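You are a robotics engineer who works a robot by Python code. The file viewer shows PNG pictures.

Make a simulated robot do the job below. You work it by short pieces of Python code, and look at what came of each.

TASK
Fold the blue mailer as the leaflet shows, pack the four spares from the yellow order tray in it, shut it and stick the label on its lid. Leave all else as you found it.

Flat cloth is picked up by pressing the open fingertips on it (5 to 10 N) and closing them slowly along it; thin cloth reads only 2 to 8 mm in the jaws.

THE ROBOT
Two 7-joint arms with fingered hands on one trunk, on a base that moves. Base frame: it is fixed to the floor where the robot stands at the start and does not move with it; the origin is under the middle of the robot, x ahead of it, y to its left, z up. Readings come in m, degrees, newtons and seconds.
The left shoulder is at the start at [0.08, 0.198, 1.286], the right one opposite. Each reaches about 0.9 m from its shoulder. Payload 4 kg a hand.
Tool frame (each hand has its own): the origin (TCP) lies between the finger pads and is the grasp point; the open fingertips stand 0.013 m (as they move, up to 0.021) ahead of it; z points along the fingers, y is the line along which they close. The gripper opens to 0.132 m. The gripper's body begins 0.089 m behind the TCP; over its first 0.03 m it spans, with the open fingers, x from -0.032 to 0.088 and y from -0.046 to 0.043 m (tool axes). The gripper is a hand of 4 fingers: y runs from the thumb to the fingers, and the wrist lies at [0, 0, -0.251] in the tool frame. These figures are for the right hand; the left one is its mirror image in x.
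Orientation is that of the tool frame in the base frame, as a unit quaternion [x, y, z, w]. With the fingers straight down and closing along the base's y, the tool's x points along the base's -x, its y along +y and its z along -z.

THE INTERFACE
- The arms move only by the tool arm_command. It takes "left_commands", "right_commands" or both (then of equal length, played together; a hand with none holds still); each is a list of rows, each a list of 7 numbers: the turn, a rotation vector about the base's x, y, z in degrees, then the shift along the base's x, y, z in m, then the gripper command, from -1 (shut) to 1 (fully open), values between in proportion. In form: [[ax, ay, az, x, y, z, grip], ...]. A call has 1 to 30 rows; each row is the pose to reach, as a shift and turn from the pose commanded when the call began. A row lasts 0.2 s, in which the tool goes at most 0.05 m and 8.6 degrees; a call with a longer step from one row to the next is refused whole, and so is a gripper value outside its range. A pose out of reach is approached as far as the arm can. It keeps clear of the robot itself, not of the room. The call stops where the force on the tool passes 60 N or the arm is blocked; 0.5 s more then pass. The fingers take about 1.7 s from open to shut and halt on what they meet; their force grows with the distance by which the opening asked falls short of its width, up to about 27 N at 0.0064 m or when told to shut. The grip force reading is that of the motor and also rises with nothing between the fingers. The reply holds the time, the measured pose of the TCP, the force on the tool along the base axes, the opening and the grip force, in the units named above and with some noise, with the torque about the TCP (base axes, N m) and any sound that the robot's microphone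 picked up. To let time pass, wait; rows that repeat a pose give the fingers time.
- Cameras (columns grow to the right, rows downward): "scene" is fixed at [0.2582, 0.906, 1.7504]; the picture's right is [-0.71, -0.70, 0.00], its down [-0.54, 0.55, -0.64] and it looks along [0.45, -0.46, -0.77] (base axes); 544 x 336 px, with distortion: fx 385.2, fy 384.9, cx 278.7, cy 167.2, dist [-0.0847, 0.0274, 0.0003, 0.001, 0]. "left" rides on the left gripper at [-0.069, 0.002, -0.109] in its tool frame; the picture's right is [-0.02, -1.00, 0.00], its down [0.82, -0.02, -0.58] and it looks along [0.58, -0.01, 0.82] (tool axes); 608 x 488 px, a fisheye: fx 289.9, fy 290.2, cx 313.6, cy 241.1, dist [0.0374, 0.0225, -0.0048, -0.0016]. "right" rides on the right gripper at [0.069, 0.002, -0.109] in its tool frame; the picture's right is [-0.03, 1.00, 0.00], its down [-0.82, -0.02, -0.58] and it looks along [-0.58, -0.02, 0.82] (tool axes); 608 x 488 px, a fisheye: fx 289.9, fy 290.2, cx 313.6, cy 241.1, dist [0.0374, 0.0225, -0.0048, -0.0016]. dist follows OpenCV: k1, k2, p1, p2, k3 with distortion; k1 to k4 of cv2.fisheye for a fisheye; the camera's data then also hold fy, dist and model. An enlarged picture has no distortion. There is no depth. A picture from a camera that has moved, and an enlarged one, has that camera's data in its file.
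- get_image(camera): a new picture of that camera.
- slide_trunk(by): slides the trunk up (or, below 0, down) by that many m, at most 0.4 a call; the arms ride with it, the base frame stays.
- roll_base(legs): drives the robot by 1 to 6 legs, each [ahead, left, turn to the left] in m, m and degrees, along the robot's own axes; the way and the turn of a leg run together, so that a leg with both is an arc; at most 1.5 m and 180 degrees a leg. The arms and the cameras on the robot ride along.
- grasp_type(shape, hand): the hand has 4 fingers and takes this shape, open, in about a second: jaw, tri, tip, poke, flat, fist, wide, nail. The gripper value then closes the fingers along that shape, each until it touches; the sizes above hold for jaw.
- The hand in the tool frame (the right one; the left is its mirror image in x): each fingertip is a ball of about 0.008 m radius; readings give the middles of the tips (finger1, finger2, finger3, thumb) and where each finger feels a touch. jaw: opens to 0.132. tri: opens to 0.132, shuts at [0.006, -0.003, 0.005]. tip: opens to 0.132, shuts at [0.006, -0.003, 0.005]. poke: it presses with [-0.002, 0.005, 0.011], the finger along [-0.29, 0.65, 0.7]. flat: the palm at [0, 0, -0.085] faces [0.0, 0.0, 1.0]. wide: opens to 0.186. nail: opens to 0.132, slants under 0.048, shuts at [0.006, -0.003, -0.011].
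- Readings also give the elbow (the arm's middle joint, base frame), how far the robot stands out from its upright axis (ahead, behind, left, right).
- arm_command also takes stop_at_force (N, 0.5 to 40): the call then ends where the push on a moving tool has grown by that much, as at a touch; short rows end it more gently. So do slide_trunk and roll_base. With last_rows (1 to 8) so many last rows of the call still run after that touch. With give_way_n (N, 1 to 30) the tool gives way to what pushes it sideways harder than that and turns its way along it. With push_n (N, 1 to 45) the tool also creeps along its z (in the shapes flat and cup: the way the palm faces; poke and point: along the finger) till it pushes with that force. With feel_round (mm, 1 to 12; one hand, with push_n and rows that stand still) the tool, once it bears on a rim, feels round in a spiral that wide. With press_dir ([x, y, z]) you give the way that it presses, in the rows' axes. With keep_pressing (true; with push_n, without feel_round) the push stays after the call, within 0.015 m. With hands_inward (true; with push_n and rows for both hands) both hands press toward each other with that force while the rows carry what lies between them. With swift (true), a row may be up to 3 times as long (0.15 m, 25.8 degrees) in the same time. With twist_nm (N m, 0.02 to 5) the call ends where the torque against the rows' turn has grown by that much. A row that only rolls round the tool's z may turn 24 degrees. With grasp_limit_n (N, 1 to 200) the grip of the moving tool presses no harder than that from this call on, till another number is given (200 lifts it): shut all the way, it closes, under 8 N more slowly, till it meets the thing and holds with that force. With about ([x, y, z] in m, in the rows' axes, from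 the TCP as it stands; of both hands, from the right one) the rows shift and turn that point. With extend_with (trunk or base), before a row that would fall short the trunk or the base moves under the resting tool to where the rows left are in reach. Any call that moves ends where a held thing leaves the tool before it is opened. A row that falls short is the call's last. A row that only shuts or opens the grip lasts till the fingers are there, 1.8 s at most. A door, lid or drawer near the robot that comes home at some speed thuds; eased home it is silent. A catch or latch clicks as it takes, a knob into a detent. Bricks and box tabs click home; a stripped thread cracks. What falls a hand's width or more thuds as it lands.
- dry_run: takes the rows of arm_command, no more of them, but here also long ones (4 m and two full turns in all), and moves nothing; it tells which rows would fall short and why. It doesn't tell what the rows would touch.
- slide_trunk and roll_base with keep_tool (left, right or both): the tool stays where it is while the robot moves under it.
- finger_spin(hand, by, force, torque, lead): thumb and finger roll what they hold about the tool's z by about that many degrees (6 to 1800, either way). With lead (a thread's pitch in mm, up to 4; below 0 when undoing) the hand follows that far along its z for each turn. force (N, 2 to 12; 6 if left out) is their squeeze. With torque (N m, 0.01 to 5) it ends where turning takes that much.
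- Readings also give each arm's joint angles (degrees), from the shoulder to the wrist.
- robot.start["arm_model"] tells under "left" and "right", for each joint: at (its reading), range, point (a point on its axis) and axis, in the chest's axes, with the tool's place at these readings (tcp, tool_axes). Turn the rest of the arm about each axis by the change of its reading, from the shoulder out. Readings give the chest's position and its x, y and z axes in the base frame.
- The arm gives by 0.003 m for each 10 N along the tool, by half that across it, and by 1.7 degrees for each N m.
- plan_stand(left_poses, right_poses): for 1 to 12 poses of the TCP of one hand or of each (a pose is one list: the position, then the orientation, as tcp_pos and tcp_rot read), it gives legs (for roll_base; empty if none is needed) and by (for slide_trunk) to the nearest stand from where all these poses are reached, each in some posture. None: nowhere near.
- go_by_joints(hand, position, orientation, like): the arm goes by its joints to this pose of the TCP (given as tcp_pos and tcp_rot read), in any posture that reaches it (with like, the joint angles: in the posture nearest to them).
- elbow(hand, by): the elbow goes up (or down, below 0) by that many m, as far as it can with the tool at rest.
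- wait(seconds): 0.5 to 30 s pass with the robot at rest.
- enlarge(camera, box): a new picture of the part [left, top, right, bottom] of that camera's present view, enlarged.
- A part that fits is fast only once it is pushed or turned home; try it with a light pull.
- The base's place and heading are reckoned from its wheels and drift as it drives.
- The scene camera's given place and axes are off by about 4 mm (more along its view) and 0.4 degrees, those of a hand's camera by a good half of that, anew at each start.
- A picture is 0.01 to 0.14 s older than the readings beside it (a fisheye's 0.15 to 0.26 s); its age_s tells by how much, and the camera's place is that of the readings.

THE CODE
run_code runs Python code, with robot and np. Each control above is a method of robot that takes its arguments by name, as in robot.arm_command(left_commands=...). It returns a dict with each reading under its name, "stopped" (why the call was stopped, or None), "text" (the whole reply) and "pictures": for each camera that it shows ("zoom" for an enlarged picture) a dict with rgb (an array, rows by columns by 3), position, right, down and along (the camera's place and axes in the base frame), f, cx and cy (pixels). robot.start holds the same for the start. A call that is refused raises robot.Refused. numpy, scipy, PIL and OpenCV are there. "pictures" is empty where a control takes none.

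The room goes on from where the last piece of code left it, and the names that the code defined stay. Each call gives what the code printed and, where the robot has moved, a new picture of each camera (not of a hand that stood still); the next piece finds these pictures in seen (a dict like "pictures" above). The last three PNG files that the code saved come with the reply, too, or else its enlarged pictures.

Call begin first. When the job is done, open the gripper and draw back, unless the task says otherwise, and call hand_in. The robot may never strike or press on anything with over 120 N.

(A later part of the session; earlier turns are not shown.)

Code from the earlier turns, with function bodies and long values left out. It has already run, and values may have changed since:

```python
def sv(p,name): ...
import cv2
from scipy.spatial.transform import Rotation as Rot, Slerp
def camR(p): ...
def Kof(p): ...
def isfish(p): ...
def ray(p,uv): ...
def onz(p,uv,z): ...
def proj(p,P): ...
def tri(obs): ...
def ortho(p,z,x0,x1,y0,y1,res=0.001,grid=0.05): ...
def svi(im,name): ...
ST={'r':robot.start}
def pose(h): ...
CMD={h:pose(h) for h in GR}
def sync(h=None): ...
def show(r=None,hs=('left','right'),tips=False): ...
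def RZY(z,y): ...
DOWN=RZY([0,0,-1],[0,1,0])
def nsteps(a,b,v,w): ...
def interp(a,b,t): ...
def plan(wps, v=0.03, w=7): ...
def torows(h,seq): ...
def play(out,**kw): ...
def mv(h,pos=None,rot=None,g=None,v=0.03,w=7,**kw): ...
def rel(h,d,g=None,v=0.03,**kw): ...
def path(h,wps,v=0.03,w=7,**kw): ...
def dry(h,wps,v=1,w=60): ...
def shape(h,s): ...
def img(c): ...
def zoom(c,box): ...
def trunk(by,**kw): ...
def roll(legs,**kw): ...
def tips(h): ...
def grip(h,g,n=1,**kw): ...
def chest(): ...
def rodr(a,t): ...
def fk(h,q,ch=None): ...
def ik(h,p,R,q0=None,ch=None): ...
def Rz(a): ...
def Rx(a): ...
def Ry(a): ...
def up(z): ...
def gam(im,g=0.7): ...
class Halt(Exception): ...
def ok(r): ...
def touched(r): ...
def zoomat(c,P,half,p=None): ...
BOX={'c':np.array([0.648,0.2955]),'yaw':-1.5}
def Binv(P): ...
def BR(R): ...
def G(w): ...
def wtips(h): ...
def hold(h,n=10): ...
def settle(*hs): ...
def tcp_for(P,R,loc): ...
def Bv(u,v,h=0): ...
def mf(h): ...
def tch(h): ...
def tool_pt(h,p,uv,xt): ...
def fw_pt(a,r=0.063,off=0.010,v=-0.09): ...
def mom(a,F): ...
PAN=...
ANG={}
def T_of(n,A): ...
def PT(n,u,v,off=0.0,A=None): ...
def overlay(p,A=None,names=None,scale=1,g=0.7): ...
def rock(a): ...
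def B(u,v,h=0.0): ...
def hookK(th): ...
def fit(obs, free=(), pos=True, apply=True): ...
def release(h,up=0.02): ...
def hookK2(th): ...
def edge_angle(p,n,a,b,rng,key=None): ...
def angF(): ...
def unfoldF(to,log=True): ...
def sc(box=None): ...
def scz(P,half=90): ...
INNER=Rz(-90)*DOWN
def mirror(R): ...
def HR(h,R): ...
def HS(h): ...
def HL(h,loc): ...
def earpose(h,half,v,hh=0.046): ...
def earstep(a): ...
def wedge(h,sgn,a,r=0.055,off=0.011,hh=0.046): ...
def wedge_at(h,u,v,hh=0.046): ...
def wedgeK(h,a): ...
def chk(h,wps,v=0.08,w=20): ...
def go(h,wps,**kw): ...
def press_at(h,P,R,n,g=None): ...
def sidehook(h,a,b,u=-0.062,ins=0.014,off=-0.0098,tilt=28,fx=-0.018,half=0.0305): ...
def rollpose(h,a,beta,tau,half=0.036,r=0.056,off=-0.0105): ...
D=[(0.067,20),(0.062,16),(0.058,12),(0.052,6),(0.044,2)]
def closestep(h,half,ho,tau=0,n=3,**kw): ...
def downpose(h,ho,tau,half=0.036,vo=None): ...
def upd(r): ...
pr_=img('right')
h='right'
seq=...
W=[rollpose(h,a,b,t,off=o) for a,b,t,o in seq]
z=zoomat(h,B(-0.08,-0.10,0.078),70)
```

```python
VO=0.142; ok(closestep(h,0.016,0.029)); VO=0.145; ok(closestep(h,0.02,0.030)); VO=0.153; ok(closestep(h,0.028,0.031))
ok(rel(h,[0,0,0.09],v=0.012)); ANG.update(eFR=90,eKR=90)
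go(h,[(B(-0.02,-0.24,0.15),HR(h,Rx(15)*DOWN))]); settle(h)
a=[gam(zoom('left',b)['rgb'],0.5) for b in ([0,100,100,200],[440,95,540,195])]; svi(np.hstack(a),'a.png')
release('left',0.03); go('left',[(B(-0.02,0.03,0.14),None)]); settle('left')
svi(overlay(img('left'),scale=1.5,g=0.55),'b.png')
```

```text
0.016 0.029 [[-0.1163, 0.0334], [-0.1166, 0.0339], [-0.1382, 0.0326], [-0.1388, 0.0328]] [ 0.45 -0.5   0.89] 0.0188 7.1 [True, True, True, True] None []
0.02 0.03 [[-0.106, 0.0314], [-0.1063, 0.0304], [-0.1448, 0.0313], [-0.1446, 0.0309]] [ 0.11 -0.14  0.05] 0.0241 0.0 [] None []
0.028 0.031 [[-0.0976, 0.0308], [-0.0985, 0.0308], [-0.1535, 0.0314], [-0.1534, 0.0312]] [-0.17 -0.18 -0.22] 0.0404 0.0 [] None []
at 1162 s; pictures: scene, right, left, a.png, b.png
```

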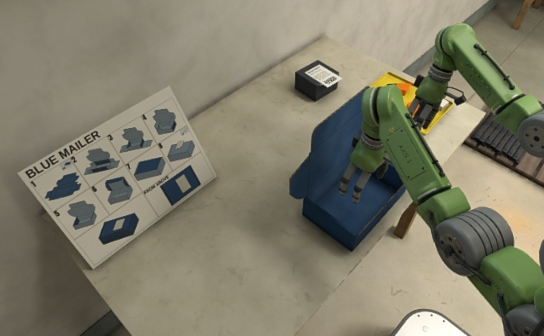

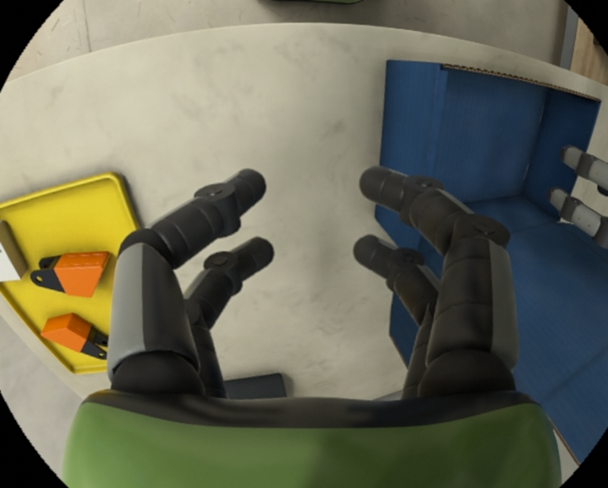

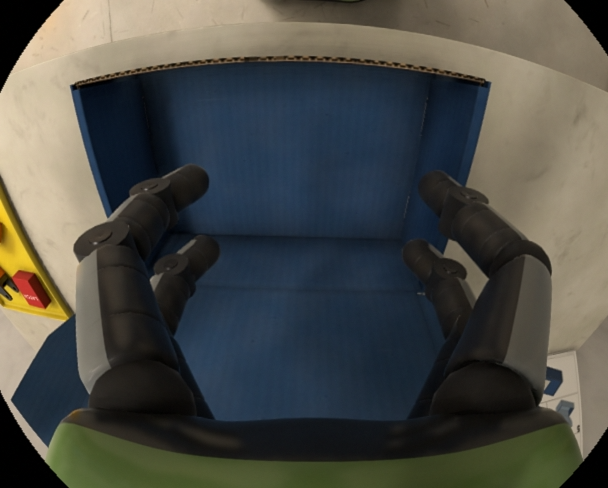

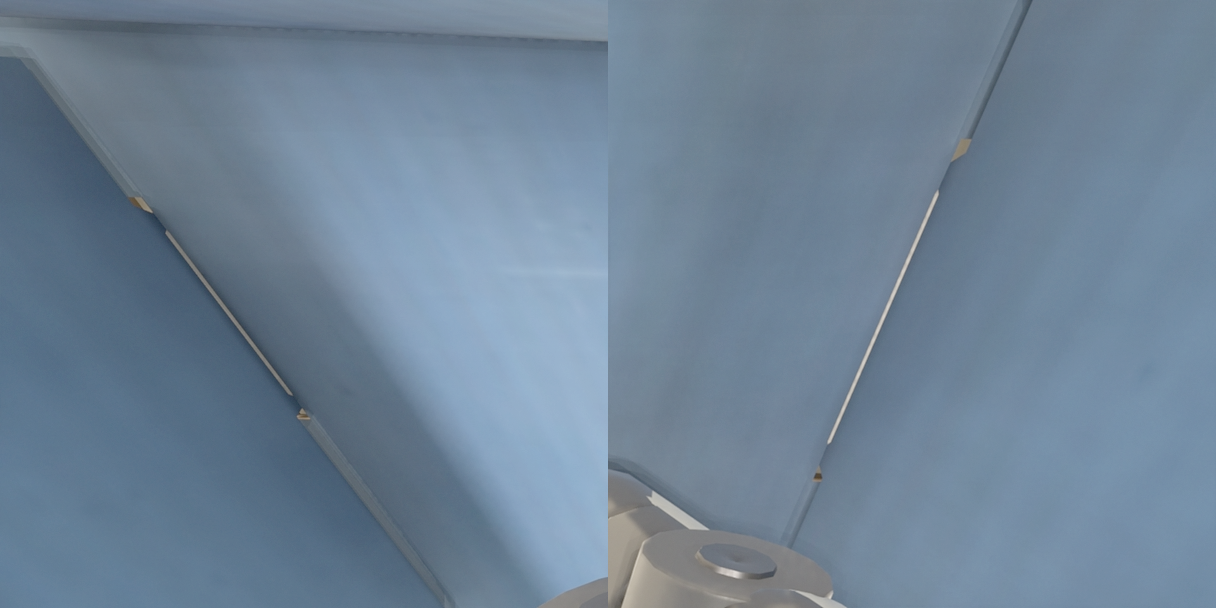

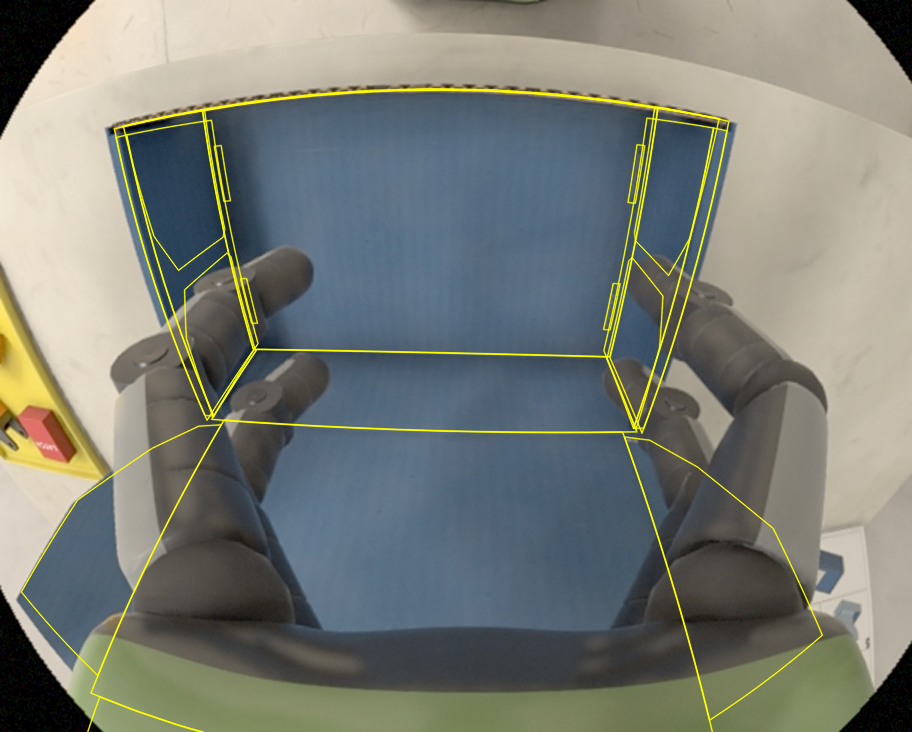

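```python
BOX['c']=np.array([0.5455,0.296]); ANG.update(K=89.7,lid=0,dR=1,dL=0,tuck=0,F=89.5)
def hold_in(h,v,n=20,tilt=27,u=-0.014):
    R=HR(h,Ry(-tilt)*DOWN); loc=HL(h,[0.018,0,0.005])
    go(h,[(tcp_for(B(u-0.02,v,0.13),R,loc),R,1)]); grip(h,1,4); settle(h)
    go(h,[(tcp_for(B(u,v,0.06),R,loc),R),(tcp_for(B(u,v,0.022),R,loc),R)],v=0.015,stop_at_force=None) if False else go(h,[(tcp_for(B(u,v,0.06),R,loc),R),(tcp_for(B(u,v,0.022),R,loc),R)],v=0.012)
    touched(rel(h,[0,0,-0.022],v=0.002,stop_at_force=3)); hold(h,n); print(Binv(wtips(h)),tch(h))
hold_in('left',0.025)
def tuckpose(phi,v=-0.096,s=0.0425):
    P=PT('tuck',0.325+s,v,0,{'tuck':phi}); R=BR(Ry(-(ANG['K']+ANG['lid']+phi))*Rx(90)*Rz(180)*DOWN)
    return tcp_for(P,R,[0,0,0.005]),R
w=[(B(0.0,-0.24,0.22),BR(Rx(45)*Ry(-15)*Rz(-45)*DOWN),G(0.04)),tuckpose(0,v=-0.16)]
print(tuckpose(0)[1].as_matrix().round(2))
print(dry('right',w+[tuckpose(p) for p in (0,30,60,102)],v=0.06,w=15))
```

```text
[[-0.0148 -0.0514  0.0093]
 [ 0.0169 -0.0513  0.0241]
 [ 0.0189  0.0973  0.0239]
 [-0.0145  0.1     0.0085]] [[-0.022, 0.081, 0.0113], None, None, [-0.0223, -0.0821, 0.0113]]
[[ 0.01  1.   -0.03]
 [ 0.    0.03  1.  ]
 [ 1.   -0.01 -0.  ]]
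every row is in reach
right fingertips at the last pose, as now bent (base frame): [[0.57, 0.201, 1.105], [0.605, 0.202, 1.113], [0.617, 0.202, 1.058], [0.581, 0.201, 1.05]]
at 1172 s; pictures: scene, left
```

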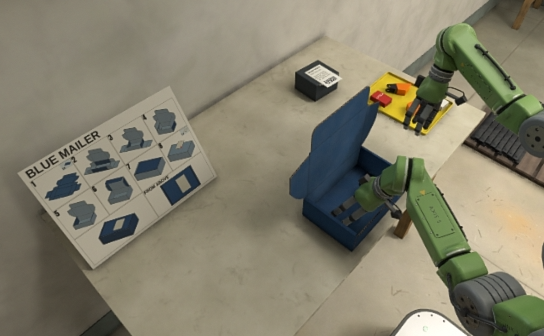

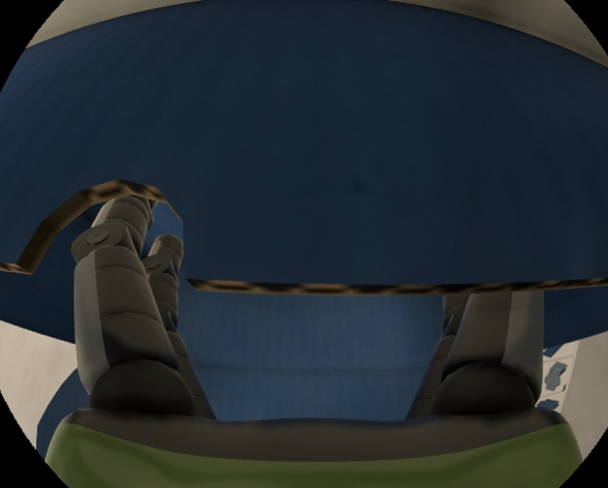

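```python
w=[(B(-0.01,-0.24,0.24),BR(Rx(45)*Ry(-15)*Rz(-45)*DOWN),G(0.04)),tuckpose(0,v=-0.19,s=0.05),tuckpose(0,v=-0.135,s=0.040)]
go('right',w); settle('right')
pr_=img('right'); svi(overlay(pr_,scale=2),'a.png'); svi(overlay(scz(B(0.08,-0.1,0.26),80),scale=2),'b.png')
```

```text
at 1178 s; pictures: scene, right, a.png, b.png
```

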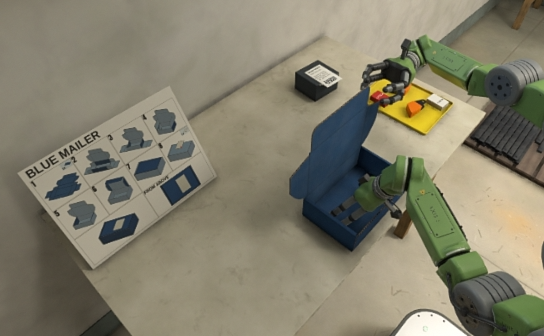

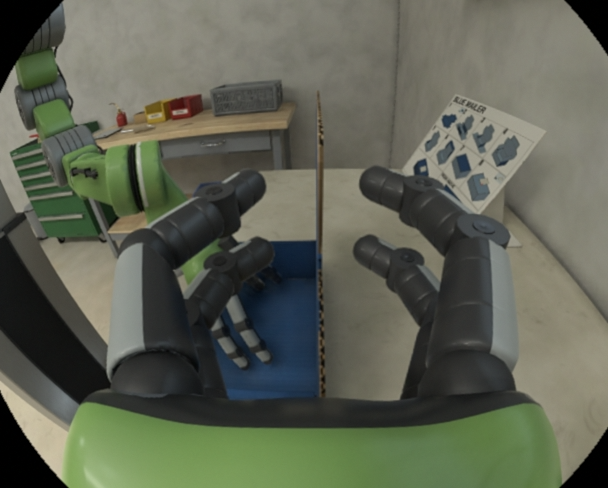

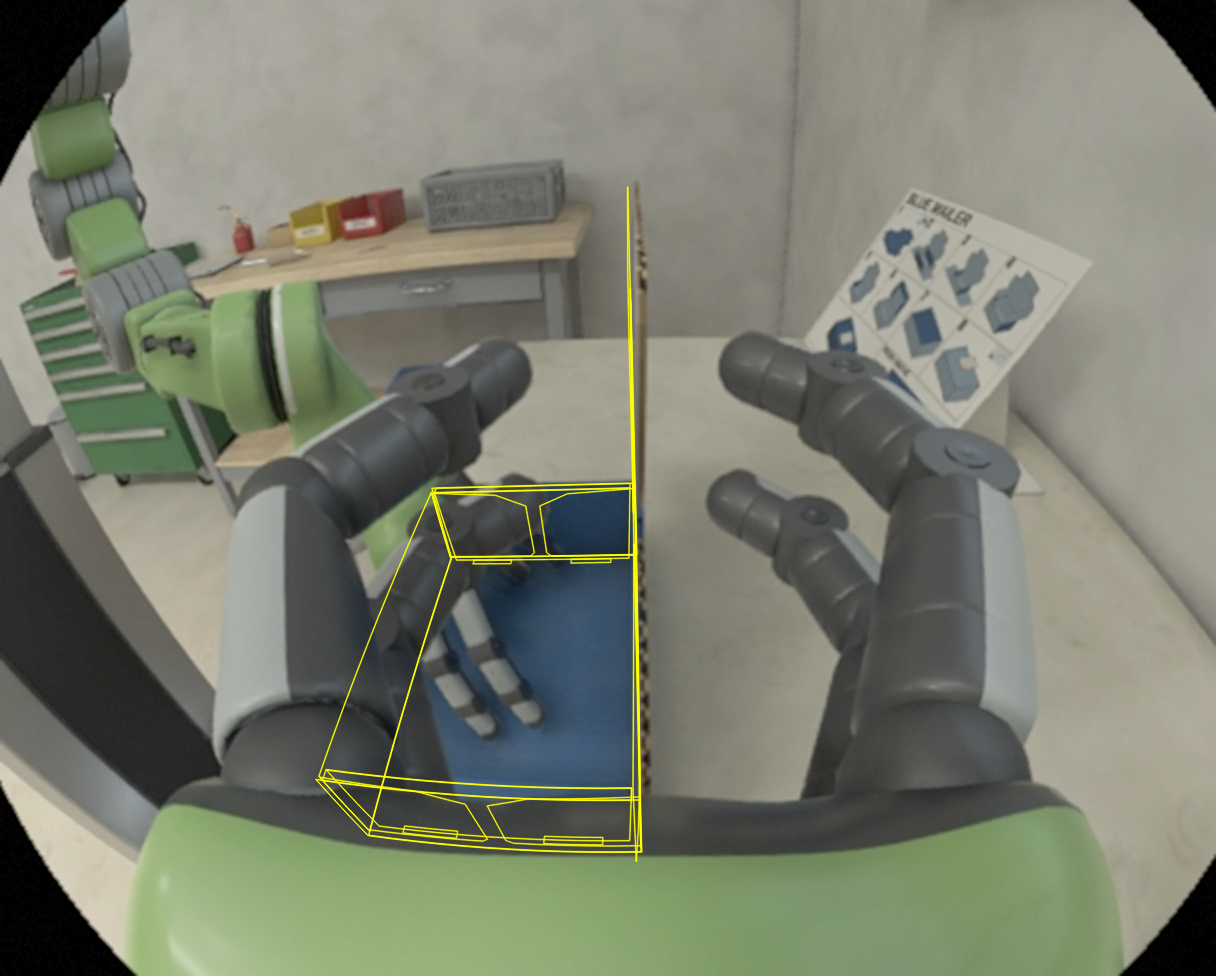

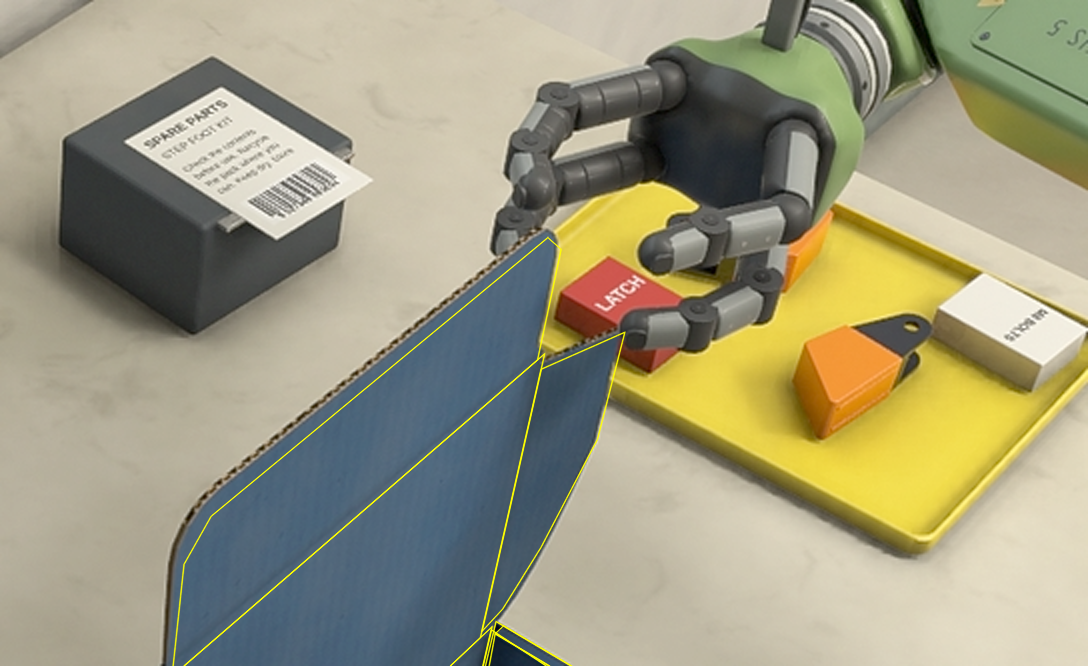

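```python
ANG['K']=89.3
def tuckpose(phi,v=-0.092,s=0.041):
    P=PT('tuck',0.325+s,v,0,{'tuck':phi})+[0,0,0.0015]; R=BR(Ry(-(ANG['K']+ANG['lid']+phi))*Rx(90)*Rz(180)*DOWN)
    return tcp_for(P,R,[0,0,0.003]),R
h='right'
ok(path(h,[tuckpose(0)],v=0.008)); grip(h,-1,6); settle(); print(mf(h),ST['r']['right_grip_width'],tch(h))
for phi in (10,20,35,50):
    ok(path(h,[tuckpose(phi)],v=0.005,w=3)); settle(); print(phi,mf(h),ST['r']['right_moment'],tips(h)[:,1])
ANG['tuck']=50; svi(overlay(scz(B(0.06,0,0.22),100),scale=2),'b.png')
```

```text
[0.09 1.75 0.45] 0.0002 [[0.0186, 0.005, 0.0039], [-0.0183, 0.0043, 0.004], [-0.0189, 0.0009, 0.0045], [0.0184, 0.0023, 0.0037]]
10 [-1.24  1.25  2.42] [0.01, 0.23, -0.03] [ 0.0107  0.0085 -0.0042 -0.0029]
20 [-1.34  0.09  3.08] [0.03, 0.33, 0.06] [ 0.0107  0.0064 -0.0048 -0.003 ]
35 [-1.79 -0.19  1.88] [0.04, 0.32, 0.05] [ 0.0107  0.0064 -0.0048 -0.0021]
50 [-1.9   0.08  3.25] [0.02, 0.18, 0.05] [ 0.0107  0.0064 -0.0048 -0.0029]
at 1190 s; pictures: scene, right, b.png
```

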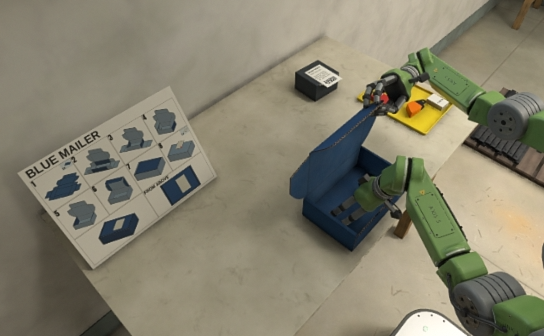

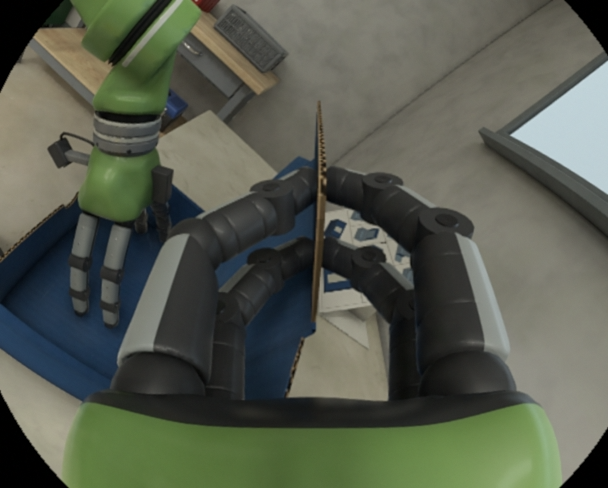

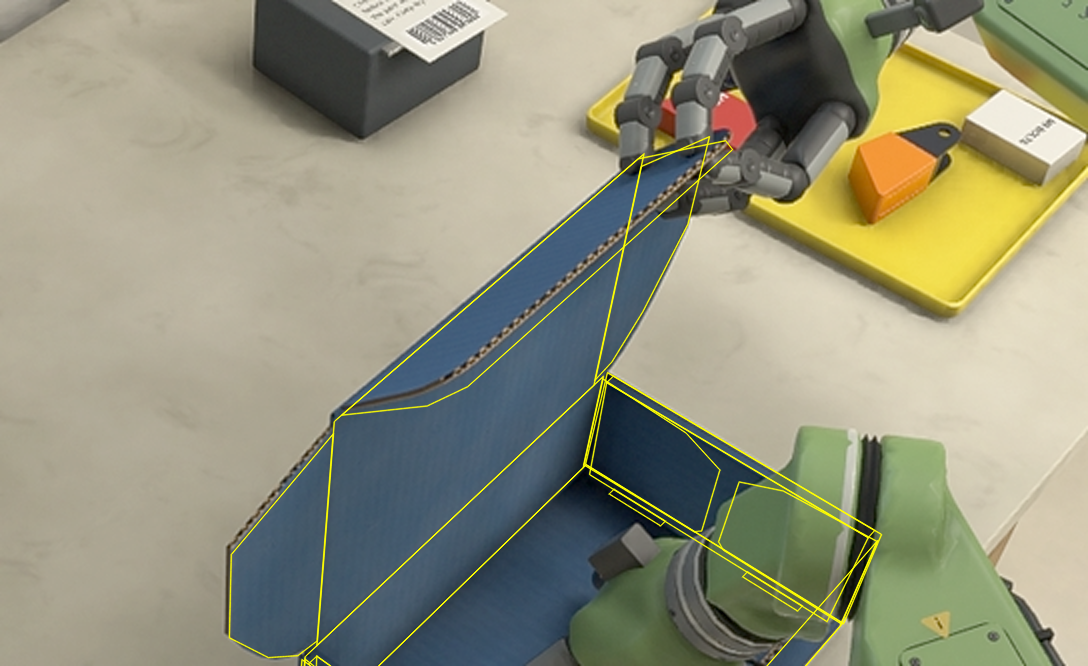

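```python
import inspect
print(ANG, BOX)
show()
```

```text
{'F': 89.5, 'K': 89.3, 'lid': 0, 'dR': 1, 'eFR': 90, 'eKR': 90, 'eFL': 90, 'eKL': 90, 'dL': 0, 'oR': 90, 'sR': 90, 'iR': 90, 'oL': 90, 'sL': 90, 'iL': 90, 'tuck': 50} {'c': array([0.5455, 0.296 ]), 'yaw': np.float64(1.9922321814653101), 'tilt': 0}
t 1190.0 stopped: None
  left [0.5454 0.3193 0.8739] z [ 0.46  0.01 -0.89] y [ 0.03 -1.    0.  ] F [-2.3, 0.3, 20.8] w 0.1318 gf 0.1
  right [0.6057 0.2041 1.1206] z [-0.04  1.   -0.  ] y [0.66 0.03 0.76] F [-2.7, 0.3, 2.8] w 0.0002 gf 26.7
  > left_mean force: [-0.91, 0.81, 19.69]
  > left_still pressing with: 20
  > left_touch: [[-0.0227, 0.0806, 0.0113], -, -, [-0.0226, -0.0812, 0.0108]]
  > right_mean force: [-1.9, 0.08, 3.25]
  > right_touch: [[0.0192, 0.0047, 0.004], [-0.0176, 0.0037, 0.0037], [-0.0188, -0.0004, 0.0035], [0.0177, 0.002, 0.0039]]
  > stops so far: 2
at 1190 s; pictures: none, as the robot has not moved
```

```python
try:
    chk('right',[tuckpose(p) for p in range(55,112,5)])
    print('ok')
except Exception as e: print(e)
for p in (58,66,74,82):
    ok(path('right',[tuckpose(p-4),tuckpose(p)],v=0.005,w=3)); print(p,mf('right'),ST['r'].get('right_torque'))
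ANG['tuck']=76
z=scz(B(0.05,0,0.2),90); sv(overlay(z),'a.png') if False else None
from PIL import Image
Image.fromarray(overlay(z)).save('a.png')
print([k for k in ST['r']])
```

```text
ok
58 [-2.1  1.2  2.5] None
66 [-3.   1.6  3.8] None
74 [-1.4 -0.1  2.1] None
82 [-1.5  1.8  1. ] None
['stopped', 'text', 'time_s', 'left_tcp_pos', 'left_tcp_rot', 'left_force', 'left_still pressing with', 'left_moment', 'left_grip_width', 'left_gripper_force', 'left_shape', 'left_fingertips', 'left_touch', 'left_joint angles', 'left_elbow', 'right_tcp_pos', 'right_tcp_rot', 'right_force', 'right_moment', 'right_grip_width', 'right_gripper_force', 'right_shape', 'right_fingertips', 'right_touch', 'right_joint angles', 'right_elbow', "right joints allow a turn about the tool's z of", 'trunk travel left (down, up)', 'robot x, y, heading', 'stands out', 'chest position', 'chest axes', 'stops so far', 'pictures']
at 1195 s; pictures: scene, right, a.png
```

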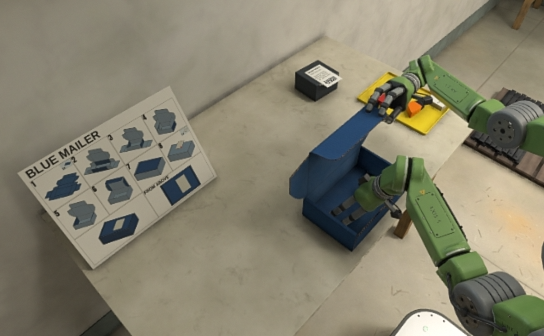

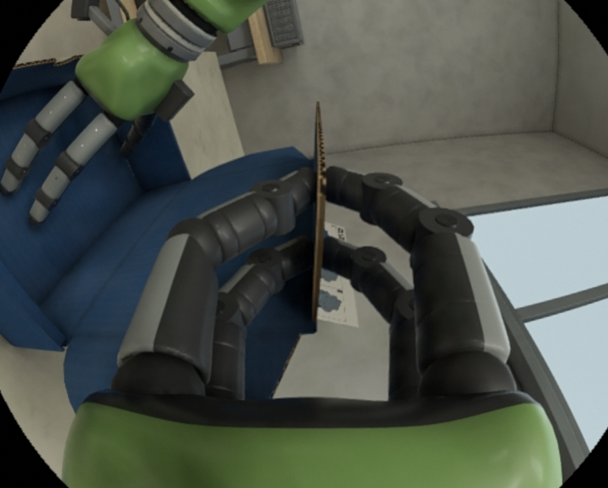

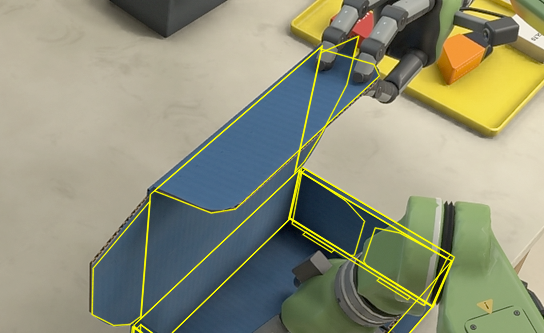

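```python
for p in (90,98,106,110):
    ok(path('right',[tuckpose(p-4),tuckpose(p)],v=0.005,w=3)); print(p,mf('right'),ST['r'].get('right_moment'))
z=scz(B(0.05,0,0.2),90)
print(edge_angle(z,'tuck',(0.393,-0.05),(0.393,0.09),(60,125)))
ANG['tuck']=104
Image.fromarray(overlay(z)).save('a.png')
```

```text
90 [-1.6  0.8  1. ] [0.01, 0.23, -0.05]
98 [-1.3  3.   1.3] [-0.04, 0.18, -0.03]
106 [-0.9  1.3  0.1] [-0.06, 0.22, -0.02]
110 [-2.7  2.4 -0.5] [-0.08, 0.33, -0.14]
(107.75, 5.1)
at 1199 s; pictures: scene, right, a.png
```

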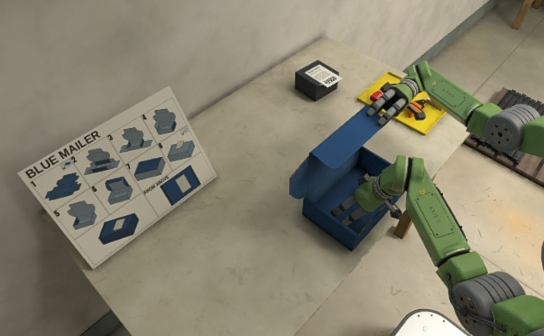

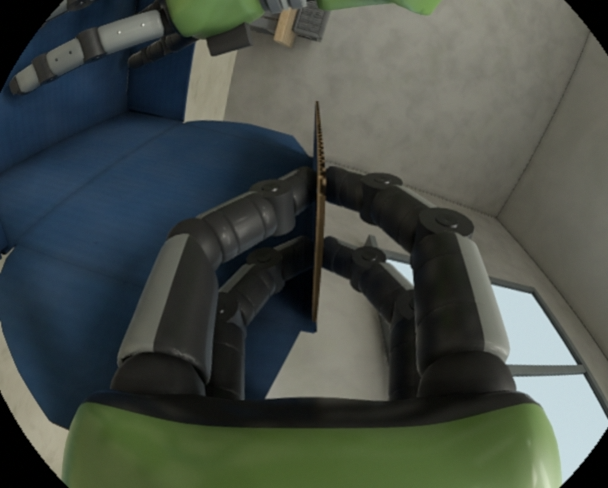

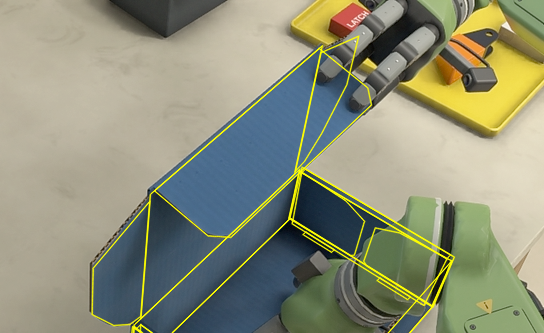

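```python
for p in (102,94,88,82,78):
    ok(path('right',[tuckpose(p+3),tuckpose(p)],v=0.005,w=3)); print(p,mf('right'),ST['r'].get('right_moment'))
grip('right',G(0.04),6); settle('right')
print(tch('right'))
go('right',[(CMD['right'][0]+Bv(0,-0.07,0),CMD['right'][1])],v=0.015)
z=scz(B(0.05,0,0.2),90)
r=edge_angle(z,'tuck',(0.393,-0.05),(0.393,0.09),(50,125)); print(r)
ANG['tuck']=r[0]
Image.fromarray(overlay(z)).save('a.png')
```

```text
102 [-0.7  1.7 -0.4] [-0.05, 0.16, -0.05]
94 [-1.   2.2  0.4] [-0.06, 0.05, -0.03]
88 [-0.7  3.   0. ] [-0.03, 0.09, -0.05]
82 [-0.8  1.7  0.7] [0.01, 0.05, 0.04]
78 [-1.   1.8 -0.1] [-0.03, 0.09, 0.01]
None
(71.0, 7.3)
at 1209 s; pictures: scene, right, a.png
```

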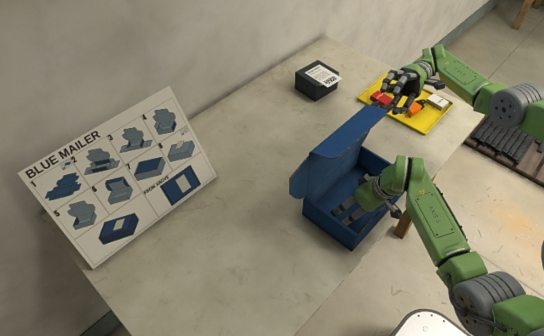

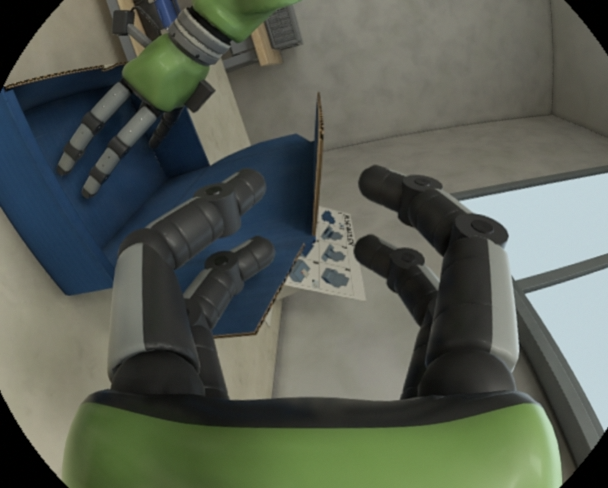

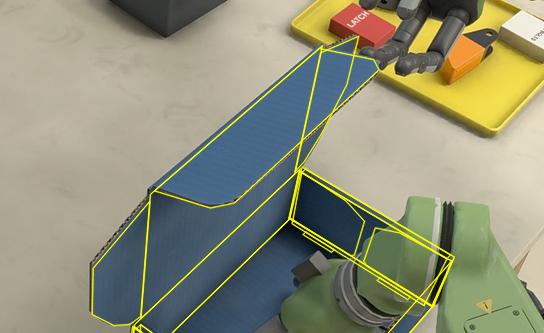

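```python
print(PAN['dR'][3], PAN['tuck'][3])
for n,u,v in [('lid',0.161,-0.119),('lid',0.325,-0.119),('dR',0.24,-0.186),('tuck',0.393,-0.08)]: print(n,Binv(PT(n,u,v)))
UL=Binv(PT('lid',0.24,0))[0]; print(UL)
def dust(h,a,r=0.052,off=0.011,hh=0.150,du=0):
    t=np.radians(a); u=UL-r*np.sin(t)+off*np.cos(t)+du; v=0.119+r*np.cos(t)+off*np.sin(t)
    return wedge_at(h,u,v,hh)
w=[(CMD['right'][0]+Bv(0,-0.06,0.0),CMD['right'][1],-1), wedge_at('right',0.11,0.27,0.24), wedge_at('right',0.135,0.24,0.16), wedge_at('right',0.135,0.175,0.15)]
chk('right',w+[dust('right',a) for a in range(0,125,15)])
print(Rot.from_matrix(CMD['right'][1].as_matrix()).as_matrix().round(2), w[1][1].as_matrix().round(2))
```

```text
[(0.165, -0.119), (0.168, -0.134), (0.19, -0.157), (0.235, -0.186), (0.295, -0.186), (0.317, -0.119)] [(0.325, -0.114), (0.38, -0.113), (0.393, -0.1), (0.393, 0.1), (0.38, 0.113), (0.325, 0.114)]
lid [ 0.0854 -0.119   0.0755]
lid [ 0.0874 -0.119   0.2395]
dR [ 0.0852 -0.186   0.1545]
tuck [ 0.0234 -0.08    0.2624]
0.08639974362988094
right hand would fall short: row 1, 7, 8, 9 (row 1: joint 4, 6 at its end (1 is at the shoulder); short by 0.021 m and 1.0 degrees; another posture of the arm reaches the last pose; with extend_with the robot looks for a place from which the rows are in reach)
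right fingertips at the last pose, as now bent (base frame): [[0.613, 0.195, 1.002], [0.613, 0.175, 0.972], [0.557, 0.174, 0.971], [0.557, 0.194, 1.001]]
Traceback (most recent call last):
  File "code101", line 9, in <module>
    chk('right',w+[dust('right',a) for a in range(0,125,15)])
    ~~~^^^^^^^^^^^^^^^^^^^^^^^^^^^^^^^^^^^^^^^^^^^^^^^^^^^^^^
  File "code62", line 5, in chk
    if not t.startswith('every row'): print(t); raise Halt()
                                                ^^^^^^^^^^^^
Halt
at 1209 s; pictures: scene
```

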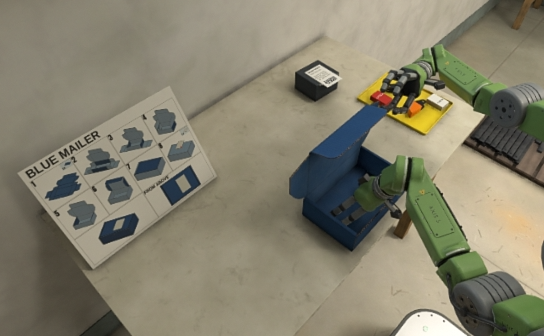

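```python
print(ST['r']['right_joint angles'], Binv(pose('right')[0]))
print(CMD['right'][1].as_matrix().round(2)); print(wedge_at('right',0,0)[1].as_matrix().round(2))
print([ (j['range']) for j in robot.start['arm_model']['right']['joints']] if 'joints' in robot.start['arm_model']['right'] else robot.start['arm_model']['right'])
```

```text
[24.2, 26.1, 35.3, 23.3, 154.4, -156.6, -15.9] [ 0.0493 -0.165   0.251 ]
[[-0.97  0.22 -0.04]
 [-0.03  0.02  1.  ]
 [ 0.22  0.98 -0.01]]
[[-0.02  1.   -0.03]
 [ 0.57  0.03  0.82]
 [ 0.82  0.   -0.57]]
{'at': [-27.52, -37.16, 93.12, 62.13, 105.79, 163.89, 43.32], 'range': [[-107.0, 107.0], [-66.0, 124.0], [-26.0, 95.0], [2.0, 147.0], [-164.0, 164.0], [-164.0, 164.0], [-172.0, 172.0]], 'point': [[0.0779, -0.1986, 0.1002], [0.078, -0.1985, 0.0001], [-0.0117, -0.2453, -0.1339], [0.1297, -0.1716, -0.1978], [0.2211, -0.124, -0.1834], [0.3833, -0.0395, -0.0854], [0.3834, -0.0394, -0.1554]], 'axis': [[0.0015, 0.0008, -1.0], [0.462, -0.8869, 0.0], [0.462, -0.8869, 0.0], [0.462, -0.8869, 0.0], [0.7817, 0.4073, 0.4723], [0.6311, 0.5945, -0.4983], [0.0022, 0.0009, -1.0]], 'slides': [False, False, False, False, False, False, False], 'tcp': [0.3838, -0.0393, -0.3368], 'tool_axes': [[-1.0, 0.0, -0.0022], [0.0, 1.0, 0.0009], [0.0022, 0.0009, -1.0]]}
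at 1209 s; pictures: none, as the robot has not moved
```

```python
print(ST['r']['stands out'], ST['r']['chest position'], ST['r']['trunk travel left (down, up)'])
def wat(h,u,v,hh,tilt=55,yaw=0):
    R=HR(h,Rz(yaw)*Rx(tilt)*INNER); return tcp_for(B(u,HS(h)*v,hh),R,HL(h,[0.018,0,0.005])),R
for tilt,yaw in ((55,0),(55,-15),(45,0),(40,0),(65,-15)):
    q=None; print('tilt',tilt,yaw)
    for (u,v,hh) in [(0.05,0.22,0.24),(0.12,0.215,0.17),(0.115,0.175,0.15),(0.097,0.171,0.15),(0.035,0.13,0.15),(0.036,0.10,0.15)]:
        q,e=ik('right',*wat('right',u,v,hh,tilt,yaw),q0=q); print('  ',q.round(0),round(e,1))
```

```text
[0.632, 0.275, 0.31, 0.473] [0.0379, 0.2993, 1.3683] [-0.778, 0.062]
tilt 55 0
   [  26.   26.   60.    6.  117. -153.   50.] 0.0
   [  23.   71.  -12.   19.   95. -128.   21.] 0.7
   [  19.   84.  -25.    6.   86. -112.    4.] 0.0
   [  20.   85.  -25.    3.   86. -113.    3.] 7.7
   [  17.   82.  -25.    3.   93. -123.    7.] 45.4
   [  14.   81.  -25.    3.   93. -121.    8.] 49.7
tilt 55 -15
   [  29.    7.   68.   28.  112. -142.   57.] 0.0
   [  25.   30.   37.   23.   97. -124.   36.] 0.0
   [  21.   23.   40.   28.   95. -119.   36.] 0.0
   [  21.   16.   45.   31.   97. -121.   39.] 0.0
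   [  20.   -6.   58.   46.   99. -124.   46.] 0.0
   [  16.   -8.   59.   48.   97. -120.   47.] 0.0
tilt 45 0
   [  24.   22.   66.   12.  110. -154.   54.] 0.0
   [  20.   49.   22.   17.   90. -131.   30.] 0.0
   [  17.   40.   27.   22.   90. -129.   32.] 0.0
   [  17.   32.   36.   24.   92. -133.   36.] 0.0
   [  15.    6.   57.   35.   98. -139.   47.] 0.0
   [  12.    4.   58.   38.   96. -135.   48.] 0.0
tilt 40 0
   [  22.   20.   68.   14.  106. -155.   56.] 0.0
   [  19.   45.   28.   19.   87. -132.   33.] 0.0
   [  16.   37.   32.   23.   86. -130.   35.] 0.0
   [  16.   29.   40.   26.   88. -133.   38.] 0.0
   [  13.    5.   60.   36.   94. -139.   49.] 0.0
   [  10.    3.   61.   38.   92. -136.   50.] 0.0
tilt 65 -15
   [  31.    9.   64.   23.  119. -139.   52.] 0.0
   [  26.   35.   29.   19.  105. -123.   30.] 0.0
   [  23.   27.   33.   23.  104. -118.   30.] 0.0
   [  23.   20.   39.   27.  105. -120.   33.] 0.0
   [  22.   -4.   53.   42.  107. -123.   40.] 0.0
   [  18.   -6.   54.   45.  105. -118.   40.] 0.0
at 1209 s; pictures: none, as the robot has not moved
```

```python
def dust(h,a,r=0.052,off=0.011,hh=0.150,du=0):
    t=np.radians(a); u=UL-r*np.sin(t)+off*np.cos(t)+du; v=0.119+r*np.cos(t)+off*np.sin(t)
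    return wat(h,u,v,hh,54,-10)
p0,R0=CMD['right'][:2]
w=[(p0+Bv(-0.02,-0.02,0),R0,-1), wat('right',0.02,0.215,0.26,54,-15), wat('right',0.115,0.225,0.225,54,-18), wat('right',0.135,0.21,0.16,54,-18), wat('right',0.13,0.171,0.15,54,-14)]
chk('right',w+[dust('right',a) for a in range(0,125,15)])
go('right',w,v=0.02,w=6)
z=scz(B(0.05,0,0.15),90); Image.fromarray(overlay(z)).save('a.png')
```

```text
at 1217 s; pictures: scene, right, a.png
```

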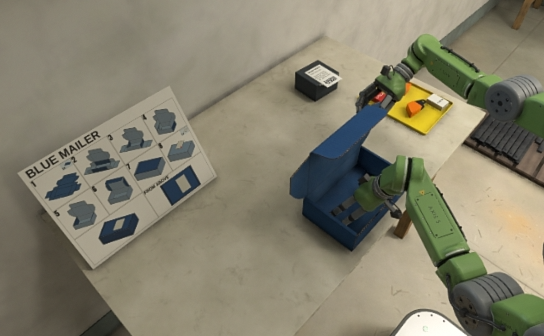

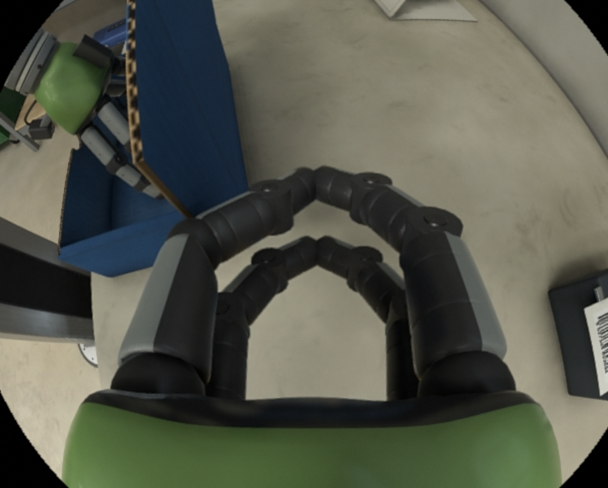

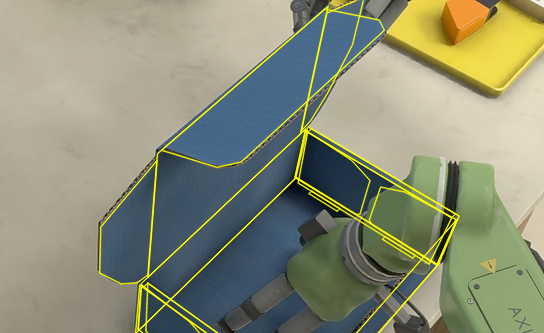

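```python
for a in (0,15,30,45):
    ok(path('right',[dust('right',max(a-7,0)),dust('right',a)],v=0.005,w=3)); print(a,mf('right'),tch('right'))
ANG['dR']=45
z=scz(B(0.05,0,0.15),90); Image.fromarray(overlay(z)).save('a.png')
```

```text
0 [ 1.  -0.1  0.9] [None, None, None, [0.0208, -0.0354, -0.0243]]
15 [ 1.9 -1.4  0.2] [None, None, None, [0.0219, -0.0308, -0.0202]]
30 [ 1.4 -1.6 -0.3] [None, None, None, [0.0217, -0.0286, -0.0178]]
45 [ 1.3 -1.1  0.3] [None, None, None, [0.0211, -0.0274, -0.0156]]
at 1222 s; pictures: scene, right, a.png
```

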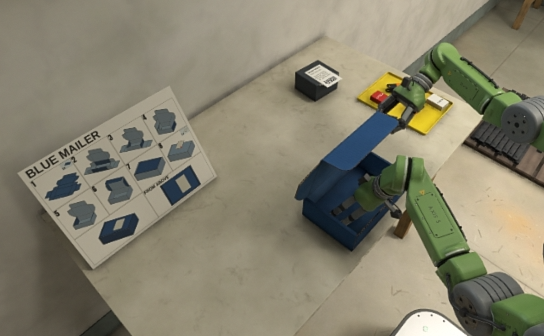

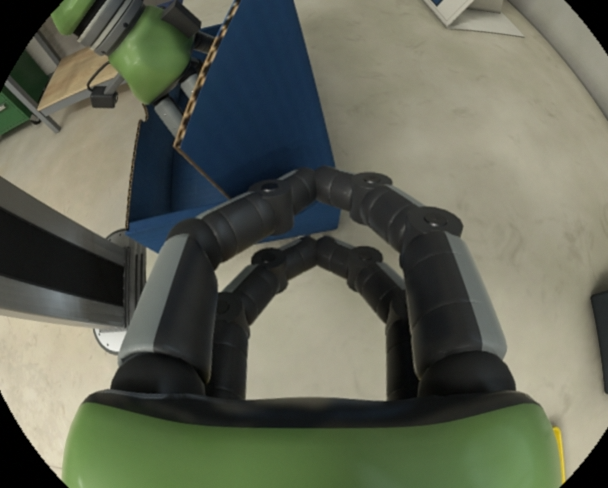

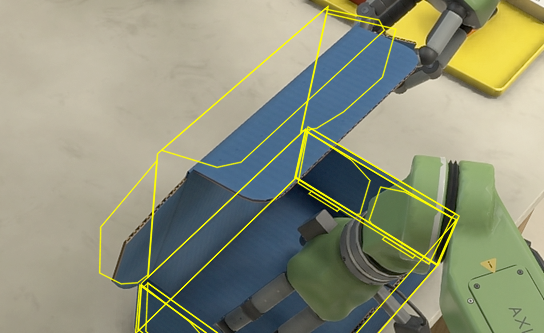

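```python
pr=seen['right']
best=[]
ANG['lid']=21; ANG['dR']=30
a=overlay(z,names=['lid','tuck','dL','dR']); b=overlay(pr,names=['lid','tuck','dR','oR'])
Image.fromarray(a).save('a.png'); Image.fromarray(b).save('b.png')
p,R=pose('right'); c=p+R.apply(tch('right')[3]); print(Binv(c), Binv(wtips('right')))
```

```text
[ 0.0273 -0.1742  0.1644] [[ 0.0627 -0.166   0.1497]
 [ 0.0596 -0.1865  0.121 ]
 [ 0.0508 -0.1845  0.1208]
 [ 0.0538 -0.1639  0.1509]]
at 1222 s; pictures: a.png, b.png
```

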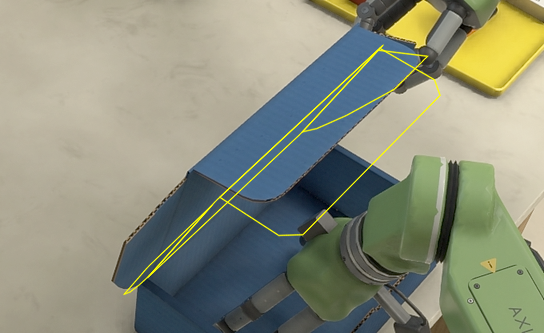

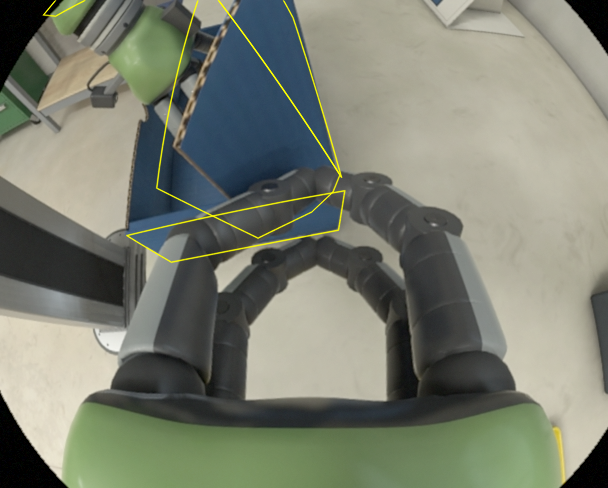

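```python
for a in (60,75,90):
    ok(path('right',[dust('right',max(a-7,0)),dust('right',a)],v=0.005,w=3)); print(a,mf('right'),tch('right'))
ANG['dR']=88; ANG['lid']=5
z=scz(B(0.05,0,0.15),90); Image.fromarray(overlay(z,names=['lid','tuck','dL','dR'])).save('a.png')
Image.fromarray(overlay(img('right'),names=['lid','tuck','dR','oR'])).save('b.png')
```

```text
60 [ 2.7 -2.4 -0.2] None
75 [ 1.9 -3.3 -0.2] None
90 [ 1.9 -2.4  0. ] None
at 1226 s; pictures: scene, right, a.png, b.png
```

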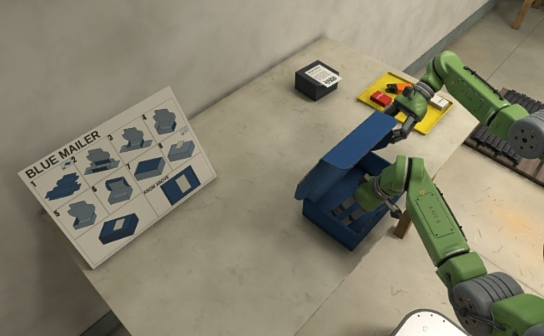

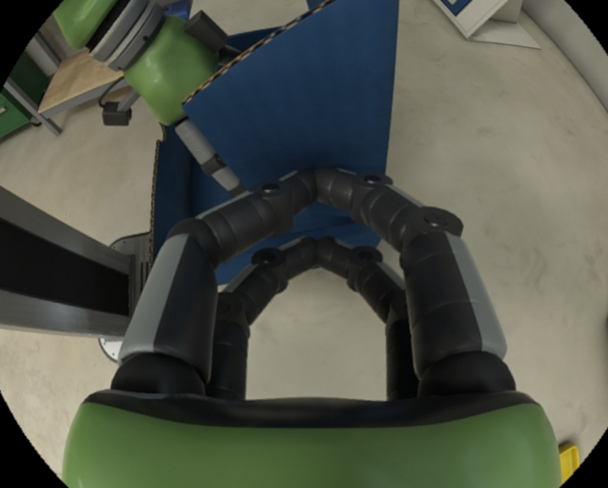

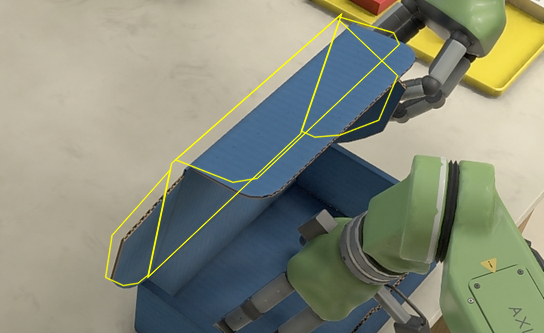

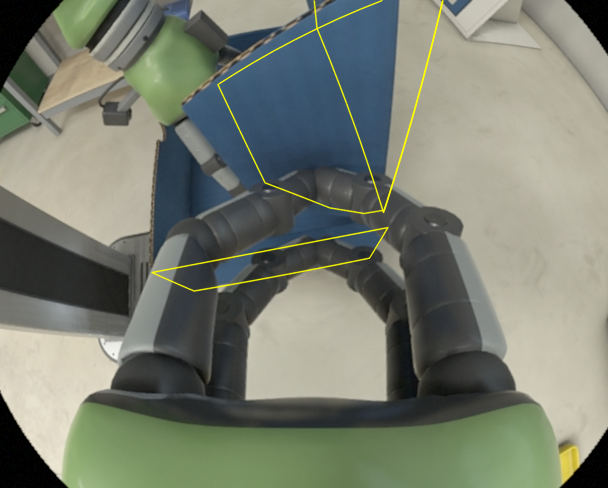

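```python
def edgefit(p,edges,rngs,st=(1,1)):
    g=np.asarray(p['rgb']).astype(float); g=cv2.GaussianBlur(g,(0,0),1.0)
    gx=cv2.Sobel(g,cv2.CV_64F,1,0); gy=cv2.Sobel(g,cv2.CV_64F,0,1)
    keys=list(rngs); best=[]
    import itertools
    for vals in itertools.product(*[np.arange(rngs[k][0],rngs[k][1],s) for k,s in zip(keys,st)]):
        A=dict(zip(keys,vals)); s=0
        for n,a,b in edges:
            P0=PT(n,*a,0,A);P1=PT(n,*b,0,A); uv=proj(p,P0+(P1-P0)*np.linspace(0,1,25)[:,None])
            d=np.gradient(uv,axis=0); d/=np.linalg.norm(d,axis=1)[:,None]+1e-9
            H,W=g.shape[:2]; m=(uv[:,0]>1)&(uv[:,0]<W-2)&(uv[:,1]>1)&(uv[:,1]<H-2)
            if m.sum()==0: continue
            i=uv[m].round().astype(int)
            e=np.linalg.norm(gx[i[:,1],i[:,0]]*d[m,1:2]-gy[i[:,1],i[:,0]]*d[m,0:1],axis=1)
            s+=np.minimum(e,120).sum()/25
        best.append((s,vals))
    best.sort(reverse=True); return dict(zip(keys,map(float,best[0][1]))),round(best[0][0]),round(np.median([b[0] for b in best]))
def EF(s): return [('dR' if s<0 else 'dL',(0.235,s*0.186),(0.295,s*0.186)),('dR' if s<0 else 'dL',(0.295,s*0.186),(0.317,s*0.119)),('lid',(0.2,s*0.119),(0.317,s*0.119))]
print(edgefit(img('right'),EF(-1),{'lid':(0,16),'dR':(65,100)},(0.5,1)))
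for a in (100,110):
    ok(path('right',[dust('right',max(a-5,0)),dust('right',a)],v=0.005,w=3)); print(a,mf('right'),tch('right'))
pr=img('right'); r=edgefit(pr,EF(-1),{'lid':(0,16),'dR':(85,135)},(0.5,1)); print(r); ANG.update(r[0])
Image.fromarray(overlay(pr,names=['lid','tuck','dR','oR'])).save('b.png')
```

```text
({'lid': 10.5, 'dR': 85.0}, 179, 38)
100 [ 0.6 -2.5  0.2] None
110 [-0.3 -2.9  0. ] None
({'lid': 5.0, 'dR': 120.0}, 184, 61)
at 1227 s; pictures: scene, right, b.png
```

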